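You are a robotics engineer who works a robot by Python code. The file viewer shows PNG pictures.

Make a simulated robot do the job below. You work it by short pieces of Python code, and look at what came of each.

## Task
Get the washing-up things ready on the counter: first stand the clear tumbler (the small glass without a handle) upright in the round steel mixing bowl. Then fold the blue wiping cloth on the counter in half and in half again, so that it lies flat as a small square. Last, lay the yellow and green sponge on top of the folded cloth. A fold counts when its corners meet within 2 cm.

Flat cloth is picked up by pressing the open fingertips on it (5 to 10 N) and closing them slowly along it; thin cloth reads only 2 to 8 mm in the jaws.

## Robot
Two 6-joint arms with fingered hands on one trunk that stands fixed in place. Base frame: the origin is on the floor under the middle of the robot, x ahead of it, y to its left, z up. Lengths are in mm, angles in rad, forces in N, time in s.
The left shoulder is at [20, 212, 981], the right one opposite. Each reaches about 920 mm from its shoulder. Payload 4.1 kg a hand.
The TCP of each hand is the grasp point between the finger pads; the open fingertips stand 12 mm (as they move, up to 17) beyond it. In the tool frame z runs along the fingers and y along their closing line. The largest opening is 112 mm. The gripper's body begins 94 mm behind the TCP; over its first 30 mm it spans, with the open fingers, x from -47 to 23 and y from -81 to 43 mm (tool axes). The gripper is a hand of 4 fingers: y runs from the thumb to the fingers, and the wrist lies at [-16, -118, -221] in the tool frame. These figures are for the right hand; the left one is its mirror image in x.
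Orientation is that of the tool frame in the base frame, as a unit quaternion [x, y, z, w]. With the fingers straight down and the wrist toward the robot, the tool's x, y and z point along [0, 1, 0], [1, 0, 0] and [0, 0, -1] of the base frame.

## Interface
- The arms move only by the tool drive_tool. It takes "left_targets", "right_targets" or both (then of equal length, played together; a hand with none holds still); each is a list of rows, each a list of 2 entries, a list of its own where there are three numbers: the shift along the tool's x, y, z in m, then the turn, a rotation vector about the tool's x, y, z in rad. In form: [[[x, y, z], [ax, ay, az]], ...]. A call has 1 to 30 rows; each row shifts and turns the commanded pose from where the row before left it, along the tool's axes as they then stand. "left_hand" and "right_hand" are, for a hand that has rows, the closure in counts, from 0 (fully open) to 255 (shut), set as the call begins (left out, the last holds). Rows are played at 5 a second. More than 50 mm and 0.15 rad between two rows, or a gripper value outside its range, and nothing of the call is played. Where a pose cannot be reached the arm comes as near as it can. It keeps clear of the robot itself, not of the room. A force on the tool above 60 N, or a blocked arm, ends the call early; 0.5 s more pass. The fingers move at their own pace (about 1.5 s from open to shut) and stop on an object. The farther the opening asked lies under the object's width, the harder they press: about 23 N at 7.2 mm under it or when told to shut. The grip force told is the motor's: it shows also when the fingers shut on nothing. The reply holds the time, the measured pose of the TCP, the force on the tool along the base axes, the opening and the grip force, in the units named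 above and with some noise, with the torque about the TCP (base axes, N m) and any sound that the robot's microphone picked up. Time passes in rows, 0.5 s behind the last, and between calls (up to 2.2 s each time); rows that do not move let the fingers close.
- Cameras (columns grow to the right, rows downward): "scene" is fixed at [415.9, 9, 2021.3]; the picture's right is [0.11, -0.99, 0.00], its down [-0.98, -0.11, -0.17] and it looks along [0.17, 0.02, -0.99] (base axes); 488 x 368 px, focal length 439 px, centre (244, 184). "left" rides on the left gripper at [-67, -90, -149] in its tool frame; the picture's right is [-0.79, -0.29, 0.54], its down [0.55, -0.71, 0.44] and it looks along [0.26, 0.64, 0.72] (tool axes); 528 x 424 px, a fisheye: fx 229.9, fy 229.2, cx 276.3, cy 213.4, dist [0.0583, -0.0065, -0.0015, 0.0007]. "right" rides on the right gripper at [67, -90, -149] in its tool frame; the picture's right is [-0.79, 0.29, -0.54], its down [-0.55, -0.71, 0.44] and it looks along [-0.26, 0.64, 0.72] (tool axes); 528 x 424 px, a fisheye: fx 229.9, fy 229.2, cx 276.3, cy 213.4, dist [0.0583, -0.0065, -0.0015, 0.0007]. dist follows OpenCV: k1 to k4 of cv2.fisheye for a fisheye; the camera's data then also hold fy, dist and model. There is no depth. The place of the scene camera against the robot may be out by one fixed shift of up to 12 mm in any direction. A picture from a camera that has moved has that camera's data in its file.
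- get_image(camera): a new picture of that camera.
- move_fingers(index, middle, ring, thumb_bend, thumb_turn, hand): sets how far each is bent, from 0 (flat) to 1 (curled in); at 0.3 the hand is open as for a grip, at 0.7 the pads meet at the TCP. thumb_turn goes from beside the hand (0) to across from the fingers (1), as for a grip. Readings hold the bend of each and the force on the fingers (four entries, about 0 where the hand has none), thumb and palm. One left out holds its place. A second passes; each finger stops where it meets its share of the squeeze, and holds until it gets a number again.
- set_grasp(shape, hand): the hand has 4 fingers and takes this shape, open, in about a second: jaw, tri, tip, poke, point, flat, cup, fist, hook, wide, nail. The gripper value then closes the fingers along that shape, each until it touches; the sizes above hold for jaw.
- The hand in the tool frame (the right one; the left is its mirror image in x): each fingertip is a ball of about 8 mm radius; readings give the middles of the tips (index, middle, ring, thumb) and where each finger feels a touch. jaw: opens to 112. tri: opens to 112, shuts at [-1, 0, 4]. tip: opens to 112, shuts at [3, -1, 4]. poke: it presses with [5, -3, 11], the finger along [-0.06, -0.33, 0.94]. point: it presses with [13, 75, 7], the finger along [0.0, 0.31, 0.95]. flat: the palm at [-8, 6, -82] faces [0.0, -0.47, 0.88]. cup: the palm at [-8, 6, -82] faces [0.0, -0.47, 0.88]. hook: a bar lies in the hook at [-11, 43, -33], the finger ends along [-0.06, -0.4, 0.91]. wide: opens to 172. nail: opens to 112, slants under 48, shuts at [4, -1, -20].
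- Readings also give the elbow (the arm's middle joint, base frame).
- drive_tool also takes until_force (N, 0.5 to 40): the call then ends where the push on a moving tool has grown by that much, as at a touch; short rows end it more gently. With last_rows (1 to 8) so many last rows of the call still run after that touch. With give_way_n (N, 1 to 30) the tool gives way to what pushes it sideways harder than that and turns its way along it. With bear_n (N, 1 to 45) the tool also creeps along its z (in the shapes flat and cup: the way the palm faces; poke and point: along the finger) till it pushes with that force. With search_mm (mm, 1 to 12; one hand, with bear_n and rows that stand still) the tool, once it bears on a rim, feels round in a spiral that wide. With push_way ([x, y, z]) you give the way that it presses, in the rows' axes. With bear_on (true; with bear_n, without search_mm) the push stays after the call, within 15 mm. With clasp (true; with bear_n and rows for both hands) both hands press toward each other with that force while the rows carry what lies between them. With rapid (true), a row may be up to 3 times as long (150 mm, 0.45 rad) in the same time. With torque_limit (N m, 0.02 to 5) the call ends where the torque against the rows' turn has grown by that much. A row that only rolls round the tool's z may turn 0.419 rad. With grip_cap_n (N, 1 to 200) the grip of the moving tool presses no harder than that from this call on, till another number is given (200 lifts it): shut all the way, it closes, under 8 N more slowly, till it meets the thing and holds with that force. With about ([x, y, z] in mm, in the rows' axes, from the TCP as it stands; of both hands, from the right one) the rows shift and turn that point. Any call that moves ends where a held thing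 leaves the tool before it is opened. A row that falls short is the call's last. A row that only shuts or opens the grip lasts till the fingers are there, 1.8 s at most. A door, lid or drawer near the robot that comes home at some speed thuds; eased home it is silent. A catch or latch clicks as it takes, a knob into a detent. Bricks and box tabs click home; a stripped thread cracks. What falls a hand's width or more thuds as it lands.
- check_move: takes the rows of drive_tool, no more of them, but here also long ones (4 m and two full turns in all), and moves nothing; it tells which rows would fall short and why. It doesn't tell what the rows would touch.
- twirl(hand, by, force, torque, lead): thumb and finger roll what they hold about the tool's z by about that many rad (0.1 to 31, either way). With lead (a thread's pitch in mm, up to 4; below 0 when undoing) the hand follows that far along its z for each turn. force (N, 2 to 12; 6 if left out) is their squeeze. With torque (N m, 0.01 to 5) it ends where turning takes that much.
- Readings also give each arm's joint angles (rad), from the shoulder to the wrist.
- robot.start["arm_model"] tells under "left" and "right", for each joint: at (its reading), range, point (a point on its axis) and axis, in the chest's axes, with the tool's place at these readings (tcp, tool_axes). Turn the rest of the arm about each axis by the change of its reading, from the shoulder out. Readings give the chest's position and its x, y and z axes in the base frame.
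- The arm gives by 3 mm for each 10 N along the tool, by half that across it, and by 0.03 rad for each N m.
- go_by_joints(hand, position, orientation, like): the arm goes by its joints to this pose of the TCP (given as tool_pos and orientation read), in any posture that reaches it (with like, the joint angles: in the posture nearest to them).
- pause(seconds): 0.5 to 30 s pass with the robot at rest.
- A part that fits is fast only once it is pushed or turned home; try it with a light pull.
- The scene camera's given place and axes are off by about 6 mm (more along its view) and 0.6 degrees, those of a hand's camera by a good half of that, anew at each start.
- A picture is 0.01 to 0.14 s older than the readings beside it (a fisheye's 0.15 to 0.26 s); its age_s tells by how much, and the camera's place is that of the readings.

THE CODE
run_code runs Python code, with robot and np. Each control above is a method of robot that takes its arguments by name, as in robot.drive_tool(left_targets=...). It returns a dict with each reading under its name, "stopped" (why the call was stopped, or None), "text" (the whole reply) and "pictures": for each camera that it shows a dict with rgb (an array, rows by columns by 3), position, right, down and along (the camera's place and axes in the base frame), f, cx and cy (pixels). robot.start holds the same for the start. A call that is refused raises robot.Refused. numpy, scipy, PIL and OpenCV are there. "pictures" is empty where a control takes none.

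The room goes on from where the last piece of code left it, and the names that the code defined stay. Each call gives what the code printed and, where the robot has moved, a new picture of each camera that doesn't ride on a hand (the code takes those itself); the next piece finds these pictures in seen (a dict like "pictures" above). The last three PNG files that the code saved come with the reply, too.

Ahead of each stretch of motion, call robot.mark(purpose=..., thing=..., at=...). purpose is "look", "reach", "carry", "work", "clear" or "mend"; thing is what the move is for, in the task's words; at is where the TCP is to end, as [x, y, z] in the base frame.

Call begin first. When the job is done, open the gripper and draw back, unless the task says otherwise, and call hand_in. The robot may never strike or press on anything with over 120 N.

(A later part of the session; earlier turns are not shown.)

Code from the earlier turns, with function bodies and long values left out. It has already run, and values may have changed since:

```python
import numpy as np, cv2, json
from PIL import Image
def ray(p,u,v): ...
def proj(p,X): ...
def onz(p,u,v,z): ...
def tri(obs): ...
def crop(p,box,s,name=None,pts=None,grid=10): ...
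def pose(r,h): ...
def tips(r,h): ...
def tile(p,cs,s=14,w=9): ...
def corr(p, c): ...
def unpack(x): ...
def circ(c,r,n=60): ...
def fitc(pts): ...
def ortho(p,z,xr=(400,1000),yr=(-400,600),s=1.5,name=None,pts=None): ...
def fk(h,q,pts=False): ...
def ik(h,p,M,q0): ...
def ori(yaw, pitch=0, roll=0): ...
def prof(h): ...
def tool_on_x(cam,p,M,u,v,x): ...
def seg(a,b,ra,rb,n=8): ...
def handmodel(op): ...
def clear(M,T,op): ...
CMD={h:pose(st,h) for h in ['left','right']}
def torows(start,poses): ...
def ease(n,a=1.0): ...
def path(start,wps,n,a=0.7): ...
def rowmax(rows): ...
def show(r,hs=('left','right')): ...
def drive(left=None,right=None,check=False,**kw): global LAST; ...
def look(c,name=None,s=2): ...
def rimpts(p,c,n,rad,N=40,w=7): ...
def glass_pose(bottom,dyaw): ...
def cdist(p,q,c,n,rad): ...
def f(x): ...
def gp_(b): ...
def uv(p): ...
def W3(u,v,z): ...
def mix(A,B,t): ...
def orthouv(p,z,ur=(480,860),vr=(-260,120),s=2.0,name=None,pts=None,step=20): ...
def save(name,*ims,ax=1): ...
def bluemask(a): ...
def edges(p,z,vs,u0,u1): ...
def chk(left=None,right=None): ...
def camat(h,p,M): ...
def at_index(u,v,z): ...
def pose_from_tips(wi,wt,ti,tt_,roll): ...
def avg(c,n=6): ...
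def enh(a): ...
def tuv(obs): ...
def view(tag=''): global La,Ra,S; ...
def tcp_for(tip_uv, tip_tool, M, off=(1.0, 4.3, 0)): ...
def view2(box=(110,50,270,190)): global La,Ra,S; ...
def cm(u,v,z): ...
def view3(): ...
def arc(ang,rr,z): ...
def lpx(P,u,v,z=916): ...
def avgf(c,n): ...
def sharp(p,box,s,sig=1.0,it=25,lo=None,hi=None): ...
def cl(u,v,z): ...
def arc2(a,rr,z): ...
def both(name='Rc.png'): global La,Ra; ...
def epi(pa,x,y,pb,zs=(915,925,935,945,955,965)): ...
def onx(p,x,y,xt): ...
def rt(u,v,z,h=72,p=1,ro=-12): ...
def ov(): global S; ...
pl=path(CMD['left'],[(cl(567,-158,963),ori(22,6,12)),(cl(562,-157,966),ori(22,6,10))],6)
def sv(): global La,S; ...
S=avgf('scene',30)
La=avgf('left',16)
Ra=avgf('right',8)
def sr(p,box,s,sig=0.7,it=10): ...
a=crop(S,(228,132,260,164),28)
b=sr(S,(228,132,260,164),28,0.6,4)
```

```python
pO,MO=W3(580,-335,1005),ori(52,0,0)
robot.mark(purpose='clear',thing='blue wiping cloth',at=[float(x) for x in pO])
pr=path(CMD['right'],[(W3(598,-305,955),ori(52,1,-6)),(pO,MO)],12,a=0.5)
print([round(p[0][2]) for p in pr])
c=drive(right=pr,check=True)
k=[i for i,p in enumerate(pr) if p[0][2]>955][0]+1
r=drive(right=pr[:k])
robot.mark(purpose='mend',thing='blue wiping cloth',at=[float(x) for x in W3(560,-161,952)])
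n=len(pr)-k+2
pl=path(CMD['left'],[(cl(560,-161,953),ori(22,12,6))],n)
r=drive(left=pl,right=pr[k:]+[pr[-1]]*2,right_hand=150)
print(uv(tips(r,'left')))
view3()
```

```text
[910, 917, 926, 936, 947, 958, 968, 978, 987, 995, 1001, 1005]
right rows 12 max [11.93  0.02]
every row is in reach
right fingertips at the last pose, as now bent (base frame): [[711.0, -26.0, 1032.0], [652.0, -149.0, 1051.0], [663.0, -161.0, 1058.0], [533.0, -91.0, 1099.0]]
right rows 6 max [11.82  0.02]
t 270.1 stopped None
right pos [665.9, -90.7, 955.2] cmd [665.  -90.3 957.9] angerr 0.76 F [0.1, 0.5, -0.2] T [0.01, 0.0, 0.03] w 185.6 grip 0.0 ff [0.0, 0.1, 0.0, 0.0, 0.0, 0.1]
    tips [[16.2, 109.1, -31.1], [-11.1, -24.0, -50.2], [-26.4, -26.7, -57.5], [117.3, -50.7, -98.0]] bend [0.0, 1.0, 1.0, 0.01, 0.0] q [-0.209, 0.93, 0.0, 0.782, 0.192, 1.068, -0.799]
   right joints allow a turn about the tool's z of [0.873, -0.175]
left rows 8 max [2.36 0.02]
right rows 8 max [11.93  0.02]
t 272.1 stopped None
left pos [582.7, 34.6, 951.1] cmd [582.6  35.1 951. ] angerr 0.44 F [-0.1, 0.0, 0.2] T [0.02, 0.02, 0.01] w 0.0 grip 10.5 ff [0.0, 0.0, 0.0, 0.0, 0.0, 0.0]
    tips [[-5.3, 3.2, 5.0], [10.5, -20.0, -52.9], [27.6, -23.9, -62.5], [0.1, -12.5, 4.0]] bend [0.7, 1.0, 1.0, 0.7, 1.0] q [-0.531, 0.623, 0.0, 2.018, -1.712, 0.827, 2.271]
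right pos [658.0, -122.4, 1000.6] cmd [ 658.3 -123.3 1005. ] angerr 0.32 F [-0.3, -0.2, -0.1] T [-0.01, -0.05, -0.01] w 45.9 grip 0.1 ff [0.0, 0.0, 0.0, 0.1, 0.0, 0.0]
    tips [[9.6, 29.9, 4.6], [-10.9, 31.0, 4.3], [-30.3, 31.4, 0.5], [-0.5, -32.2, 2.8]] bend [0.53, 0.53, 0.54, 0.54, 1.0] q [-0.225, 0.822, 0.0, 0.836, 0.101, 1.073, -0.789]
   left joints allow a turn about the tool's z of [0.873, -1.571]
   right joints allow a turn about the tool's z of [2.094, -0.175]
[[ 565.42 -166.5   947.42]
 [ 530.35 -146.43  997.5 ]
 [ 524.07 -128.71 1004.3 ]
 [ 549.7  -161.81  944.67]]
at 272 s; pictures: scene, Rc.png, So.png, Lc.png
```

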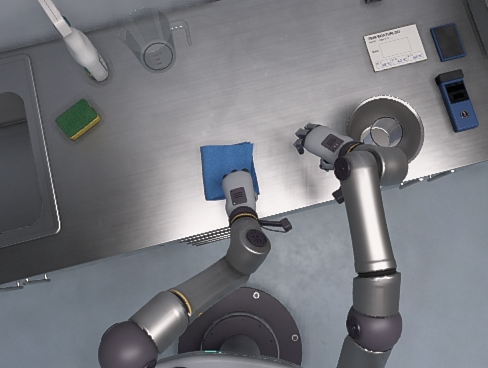

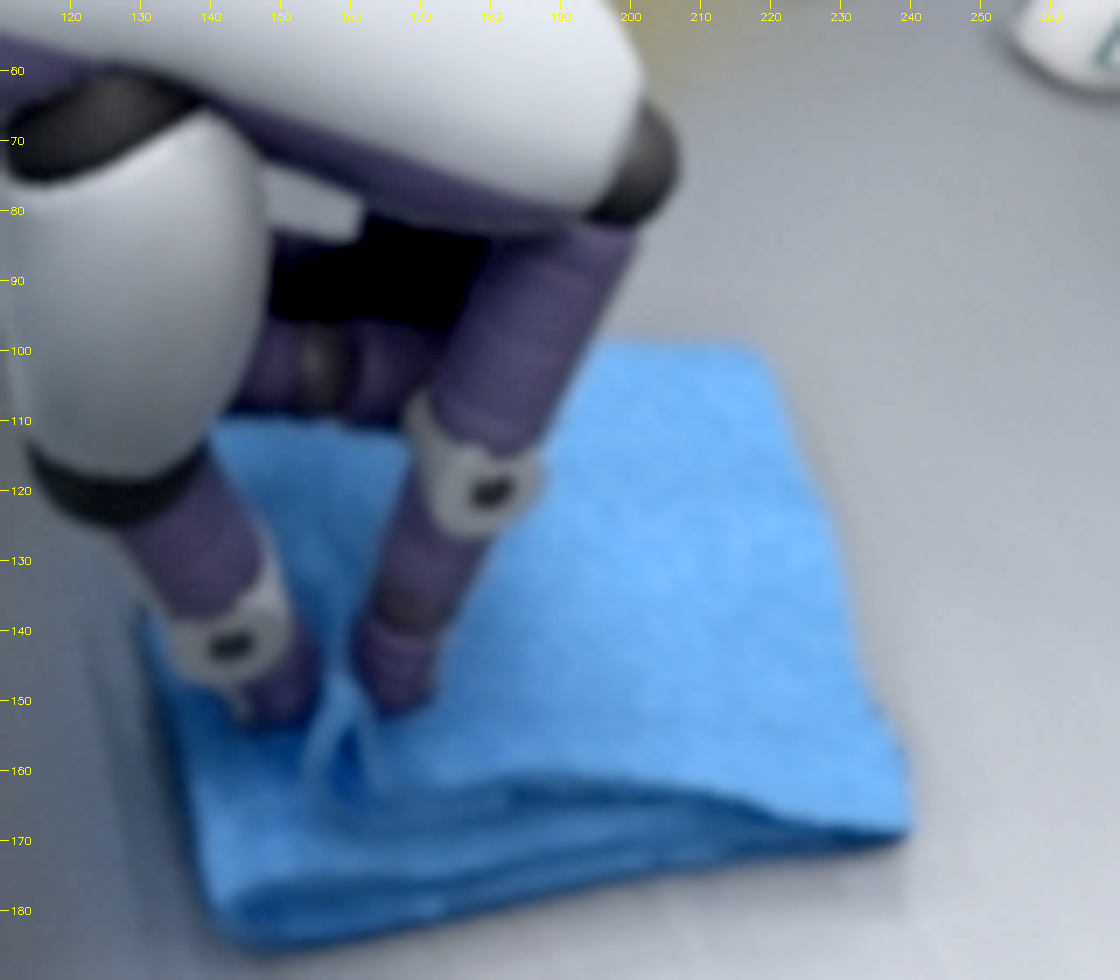

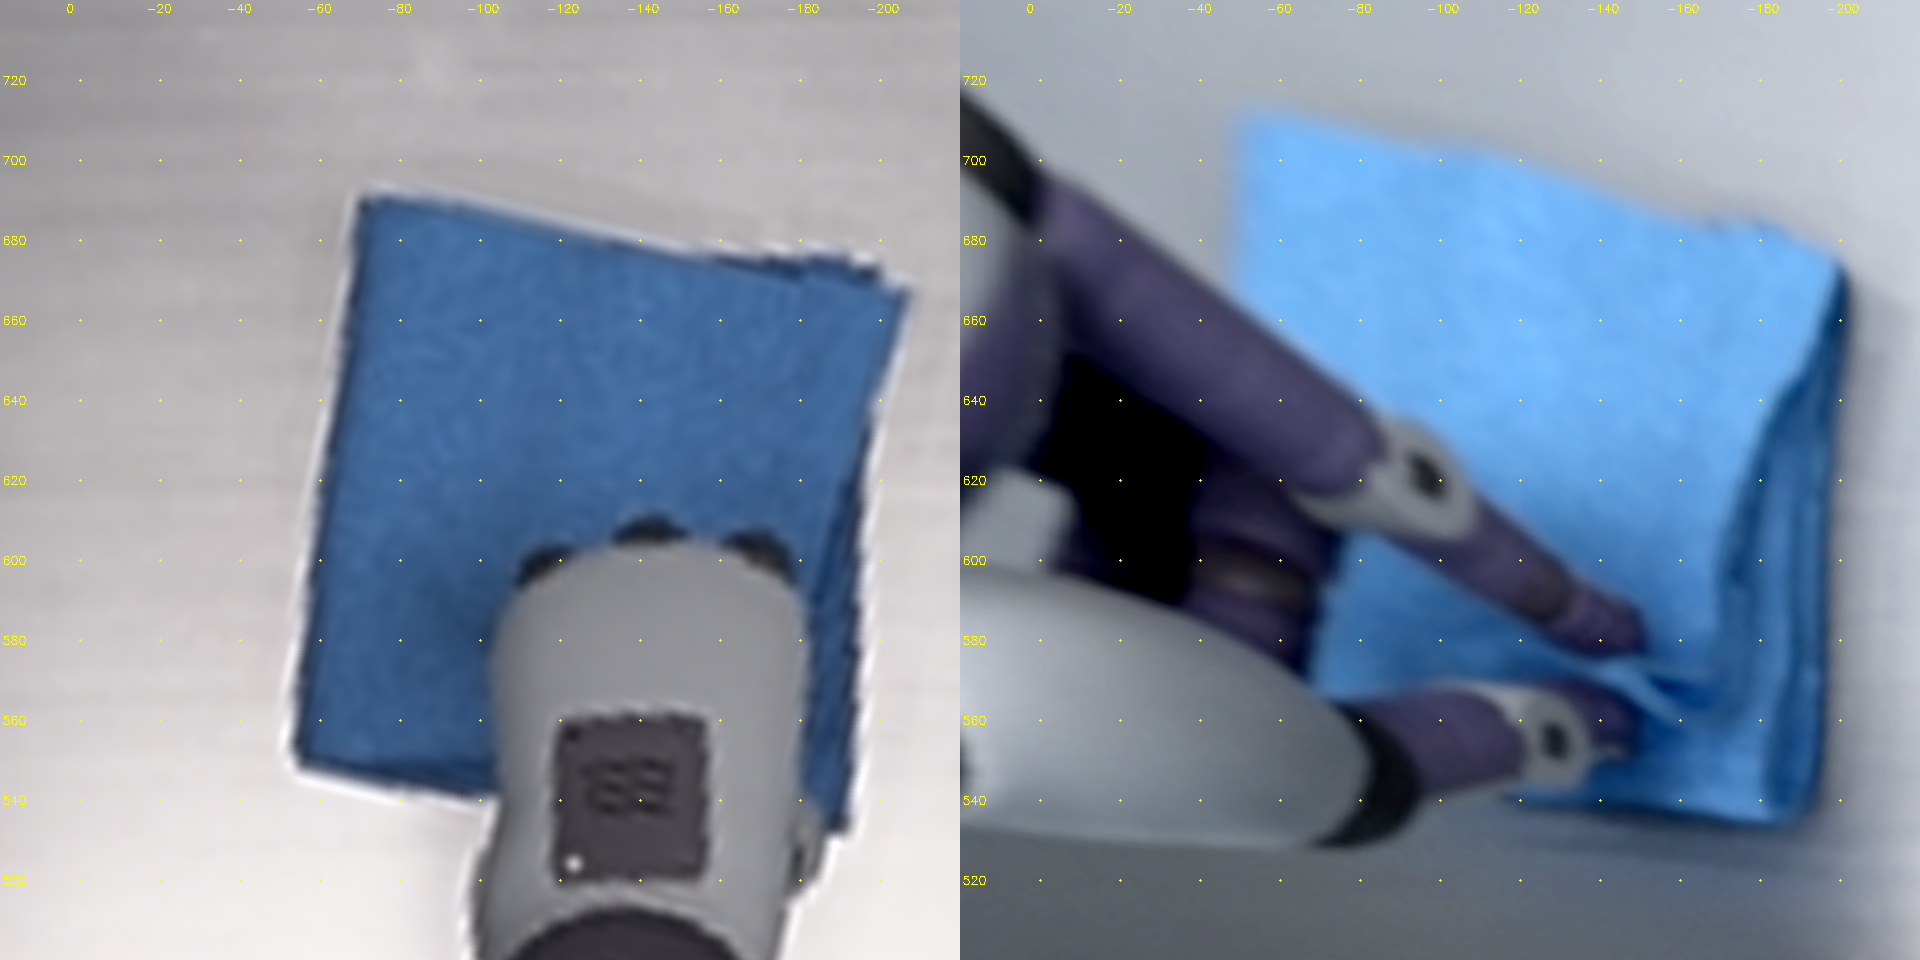

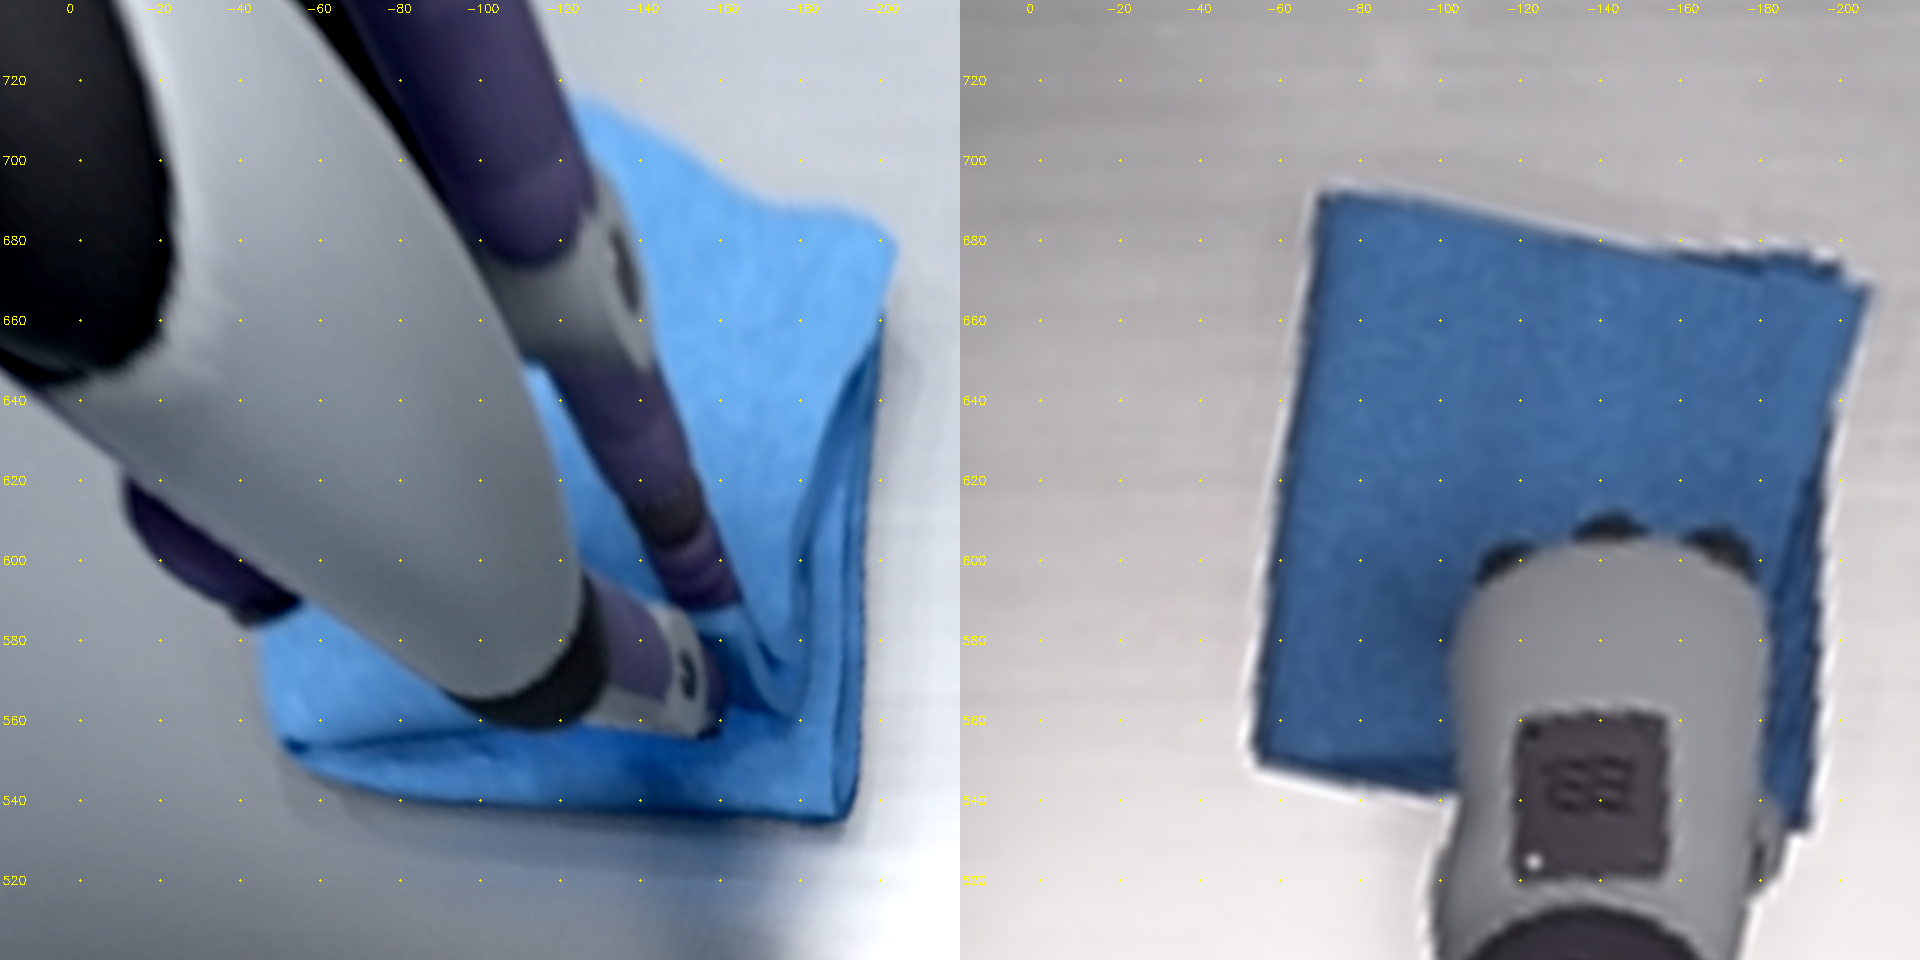

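```python
robot.mark(purpose='clear',thing='blue wiping cloth',at=[float(x) for x in W3(527,-150,992)])
M=ori(22,12,6)
pl=[CMD['left']]+path(CMD['left'],[(cl(545,-160,954),M),(cl(530,-158,957),ori(22,10,5)),(cl(524,-155,972),ori(22,8,4)),(cl(527,-150,992),ori(22,5,2))],14)
c=drive(left=pl,check=True)
r=drive(left=pl,left_hand=192)
print(uv(tips(r,'left')))
view3()
```

```text
left rows 15 max [7.58 0.02]
every row is in reach
left fingertips at the last pose, as now bent (base frame): [[552.0, 29.0, 986.0], [519.0, 36.0, 1041.0], [509.0, 50.0, 1050.0], [535.0, 29.0, 985.0]]
left rows 15 max [7.58 0.02]
t 276.1 stopped None
left pos [546.3, 33.7, 989.1] cmd [547.8  34.5 990. ] angerr 0.32 F [0.3, -0.9, 0.3] T [0.01, 0.03, 0.01] w 26.9 grip 0.1 ff [0.0, 0.0, 0.1, 0.1, 0.1, 0.0]
    tips [[-7.3, 21.2, 5.1], [10.9, -15.2, -35.5], [26.8, -20.4, -46.2], [-0.1, -22.1, 3.2]] bend [0.6, 0.91, 0.94, 0.6, 1.0] q [-0.637, 0.552, 0.0, 1.932, -1.314, 0.883, 1.916]
   left joints allow a turn about the tool's z of [0.873, -1.571]
[[ 548.32 -156.23  986.16]
 [ 507.76 -138.17 1022.68]
 [ 501.   -122.13 1032.24]
 [ 504.77 -150.85  983.99]]
at 276 s; pictures: scene, Rc.png, So.png, Lc.png
```

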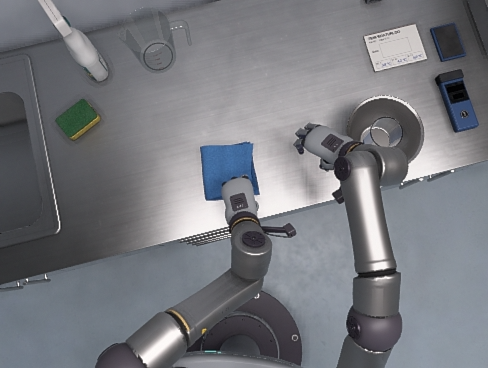

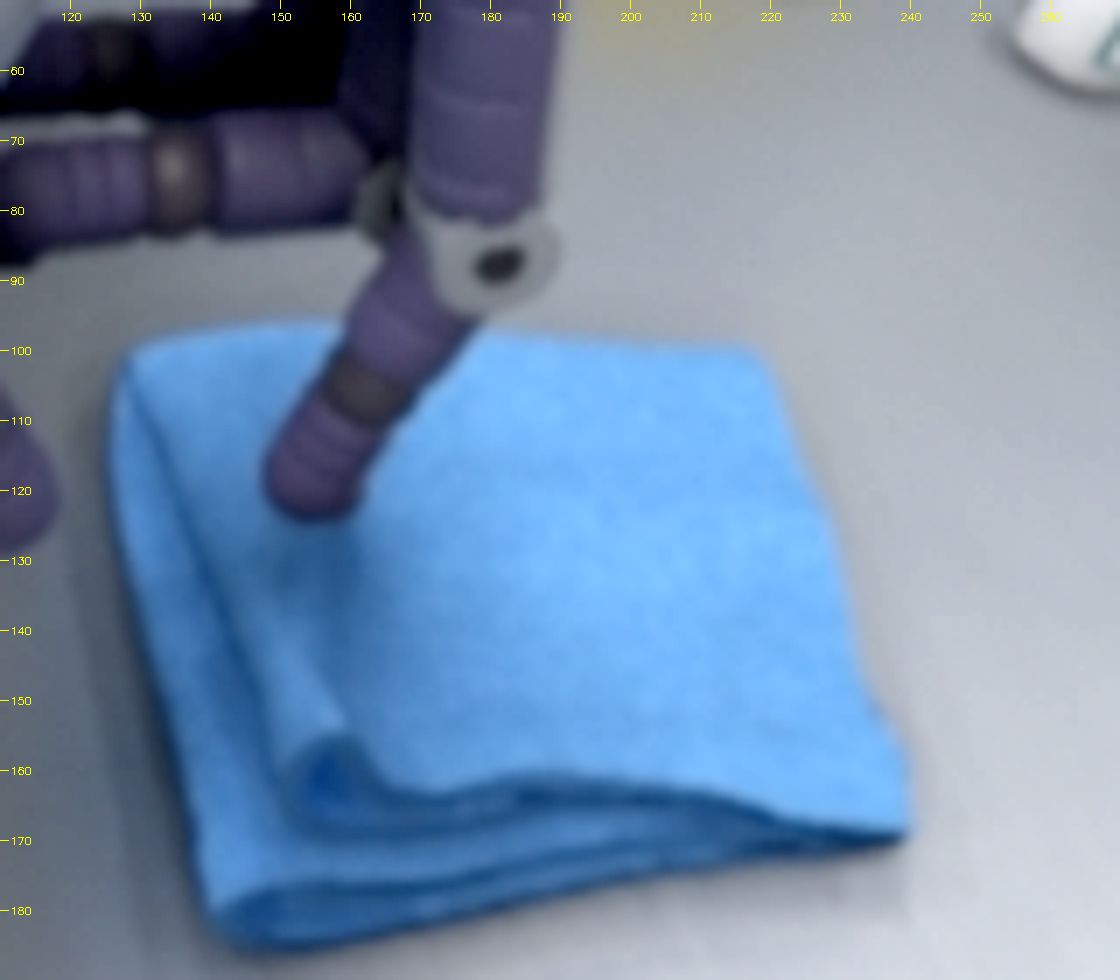

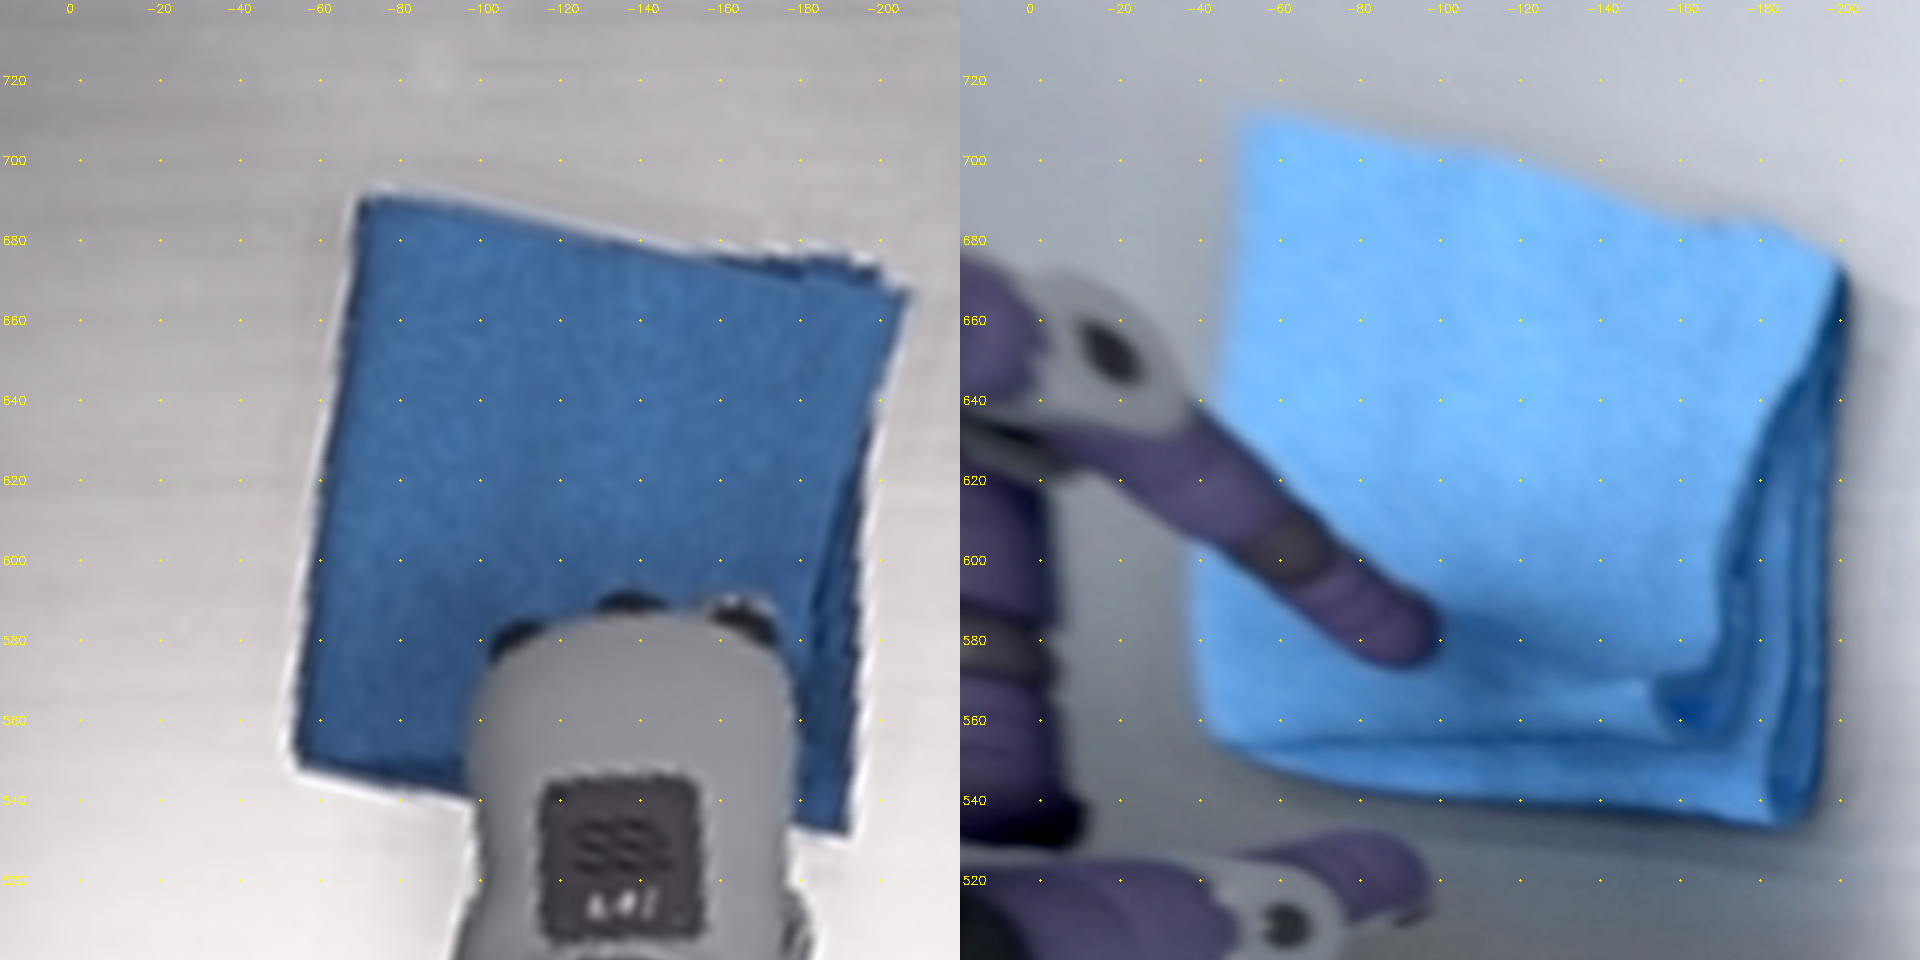

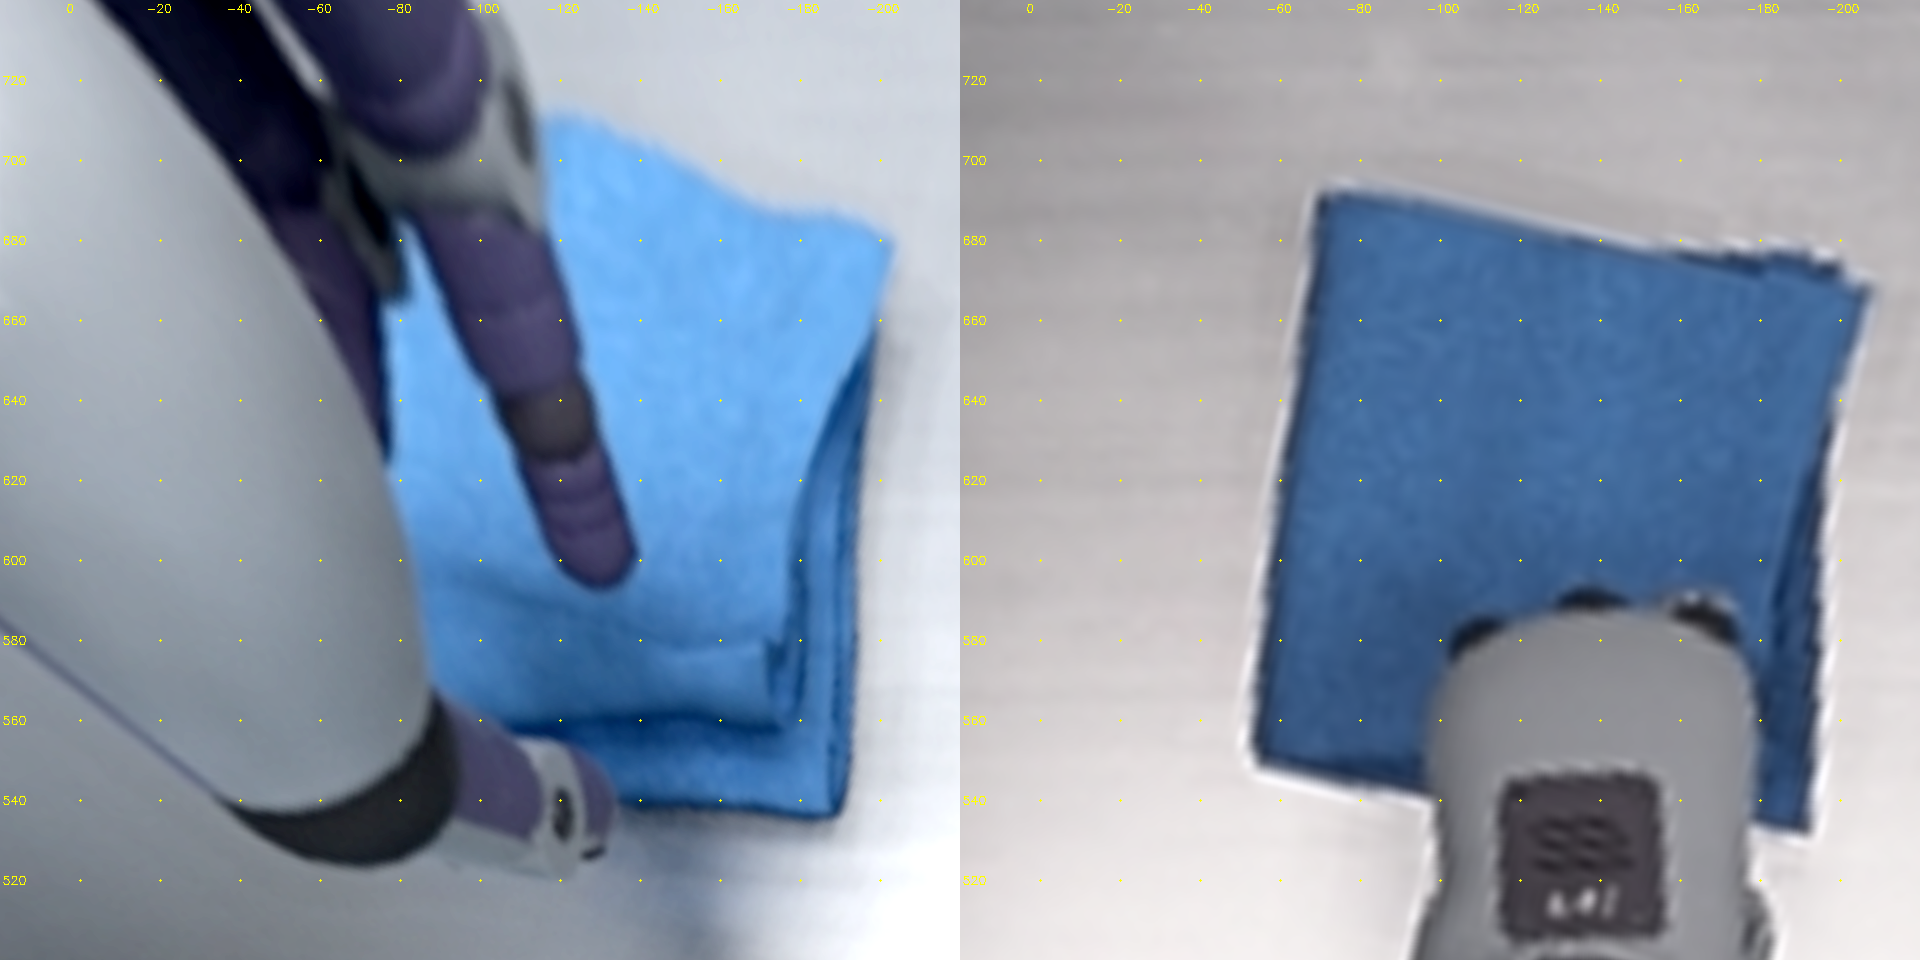

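```python
Ra=avgf('right',6); La=avgf('left',6)
print('top',tuv([(Ra,158,155),lpx(La,579,-171.5)]),'nose',tuv([(Ra,150.5,163),lpx(La,560,-176)]),'lnose',tuv([(Ra,139.5,180),lpx(La,536,-190)]))
M=ori(20,3,0); tI=np.array([-7.3,21.2,5.1])
def li(u,v,z,M=M): return (W3(u+0.8,v+0.5,z+0.5)-M@tI,M)
wps=[li(568,-164,975),li(572,-168,957),li(562,-169,946),li(552,-169,936)]
robot.mark(purpose='work',thing='blue wiping cloth',at=[float(x) for x in wps[-1][0]])
pl=path(CMD['left'],wps,14)
r=drive(left=pl)
print(uv(tips(r,'left')))
view3()
```

```text
top (array([ 552.7, -179.7,  952.7]), [array([ 0.7, -0.8]), array([0.9, 0.7])]) nose (array([ 544.7, -180.9,  941.4]), [array([ 0.1, -0.1]), array([0.1, 0.1])]) lnose (array([ 529.4, -191.7,  929.6]), [array([-0.,  0.]), array([-0., -0.])])
left rows 14 max [7.89 0.01]
t 279.2 stopped None
left pos [553.9, 22.4, 940.1] cmd [554.7  24.2 940.5] angerr 0.17 F [0.8, 0.2, -0.6] T [0.01, 0.0, 0.0] w 26.7 grip 0.2 ff [0.0, 0.0, 0.1, 0.0, 0.0, 0.1]
    tips [[-7.3, 21.2, 5.1], [10.9, -15.2, -35.5], [26.8, -20.4, -46.2], [-0.1, -22.1, 3.2]] bend [0.6, 0.91, 0.94, 0.6, 1.0] q [-0.6, 0.644, 0.0, 1.939, -1.377, 0.834, 1.96]
   left joints allow a turn about the tool's z of [0.873, -1.222]
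[[ 551.4  -169.98  936.17]
 [ 512.69 -152.07  974.71]
 [ 506.78 -136.21  985.1 ]
 [ 508.   -163.14  935.7 ]]
at 279 s; pictures: scene, Rc.png, So.png, Lc.png
```

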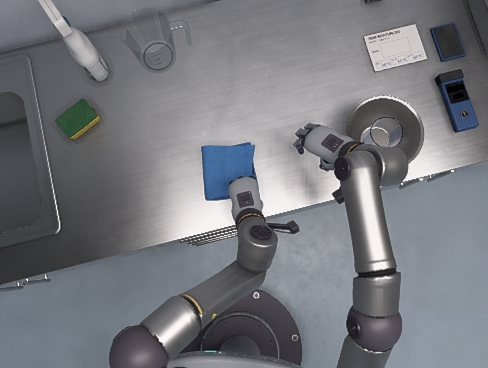

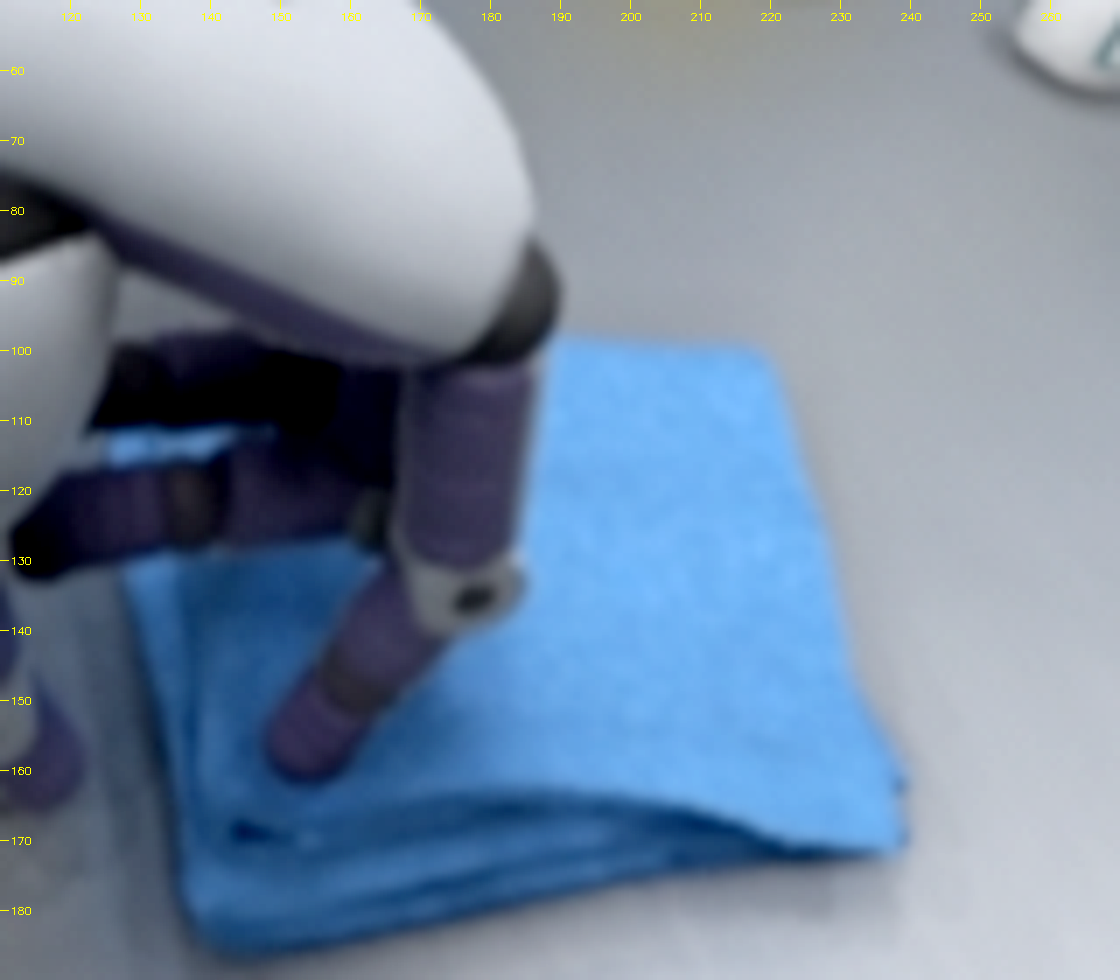

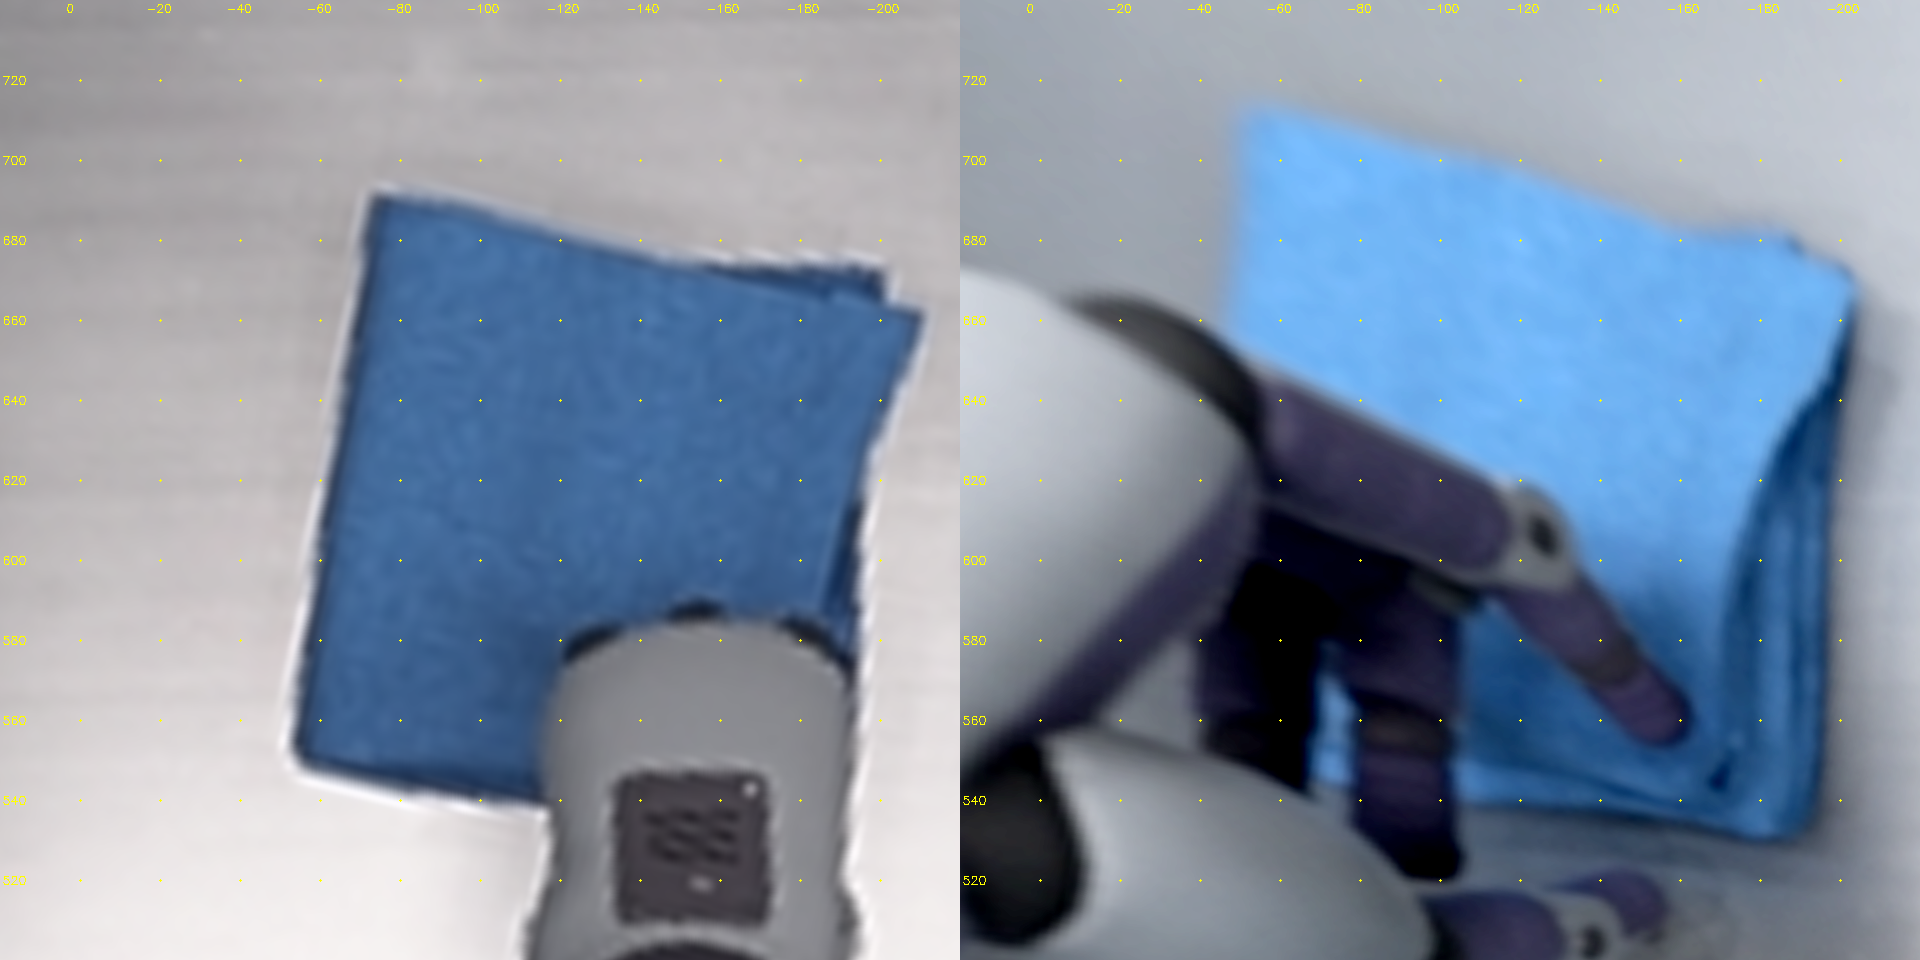

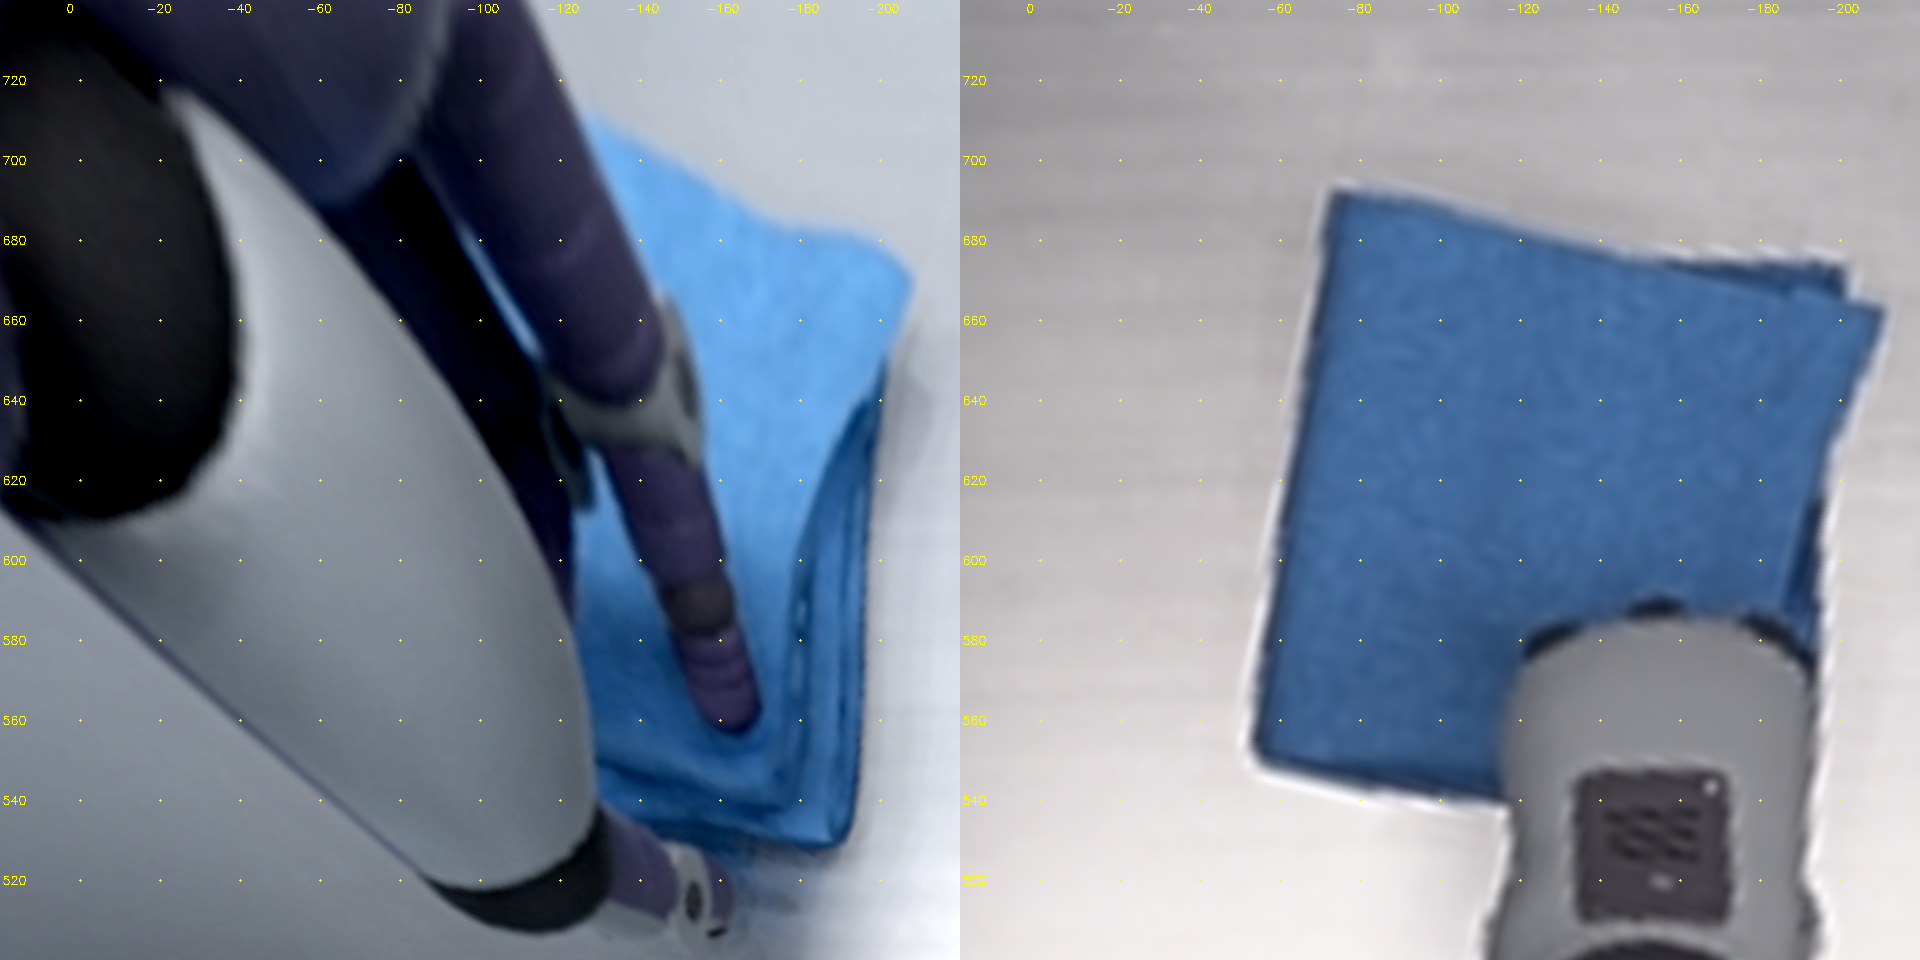

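```python
robot.mark(purpose='work',thing='blue wiping cloth',at=[float(x) for x in li(553,-169,931)[0]])
pl=path(CMD['left'],[li(552,-169,930.5)],2)
r=drive(left=pl); print(uv(tips(r,'left'))[0])
robot.mark(purpose='clear',thing='blue wiping cloth',at=[float(x) for x in li(556,-150,995)[0]])
pl=path(CMD['left'],[li(554,-169,950),li(555,-165,975),li(556,-150,995)],10)
r=drive(left=pl)
view3()
```

```text
left rows 2 max [2.75 0.  ]
t 279.9 stopped None
left pos [554.1, 22.5, 936.0] cmd [554.7  24.2 935. ] angerr 0.17 F [-0.1, 0.5, 0.6] T [-0.01, -0.05, 0.0] w 26.8 grip 0.1 ff [0.0, 0.0, 0.0, 0.0, 0.0, 0.0]
    tips [[-7.3, 21.2, 5.1], [10.9, -15.2, -35.5], [26.8, -20.4, -46.2], [-0.1, -22.1, 3.2]] bend [0.6, 0.91, 0.94, 0.6, 1.0] q [-0.595, 0.649, 0.0, 1.944, -1.391, 0.829, 1.974]
   left joints allow a turn about the tool's z of [0.873, -1.222]
[ 551.61 -169.96  932.04]
left rows 10 max [9.91 0.  ]
t 282.2 stopped None
left pos [551.9, 42.4, 1001.0] cmd [552.2  43.5 999.5] angerr 0.17 F [-0.6, 1.1, -0.4] T [-0.02, 0.0, 0.02] w 26.8 grip 0.0 ff [0.0, 0.0, 0.0, 0.0, 0.0, 0.0]
    tips [[-7.3, 21.2, 5.1], [10.9, -15.2, -35.5], [26.8, -20.4, -46.2], [-0.1, -22.1, 3.2]] bend [0.6, 0.91, 0.94, 0.6, 1.0] q [-0.627, 0.55, 0.0, 1.864, -1.22, 0.894, 1.751]
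   left joints allow a turn about the tool's z of [0.698, -1.396]
at 282 s; pictures: scene, Rc.png, So.png, Lc.png
```

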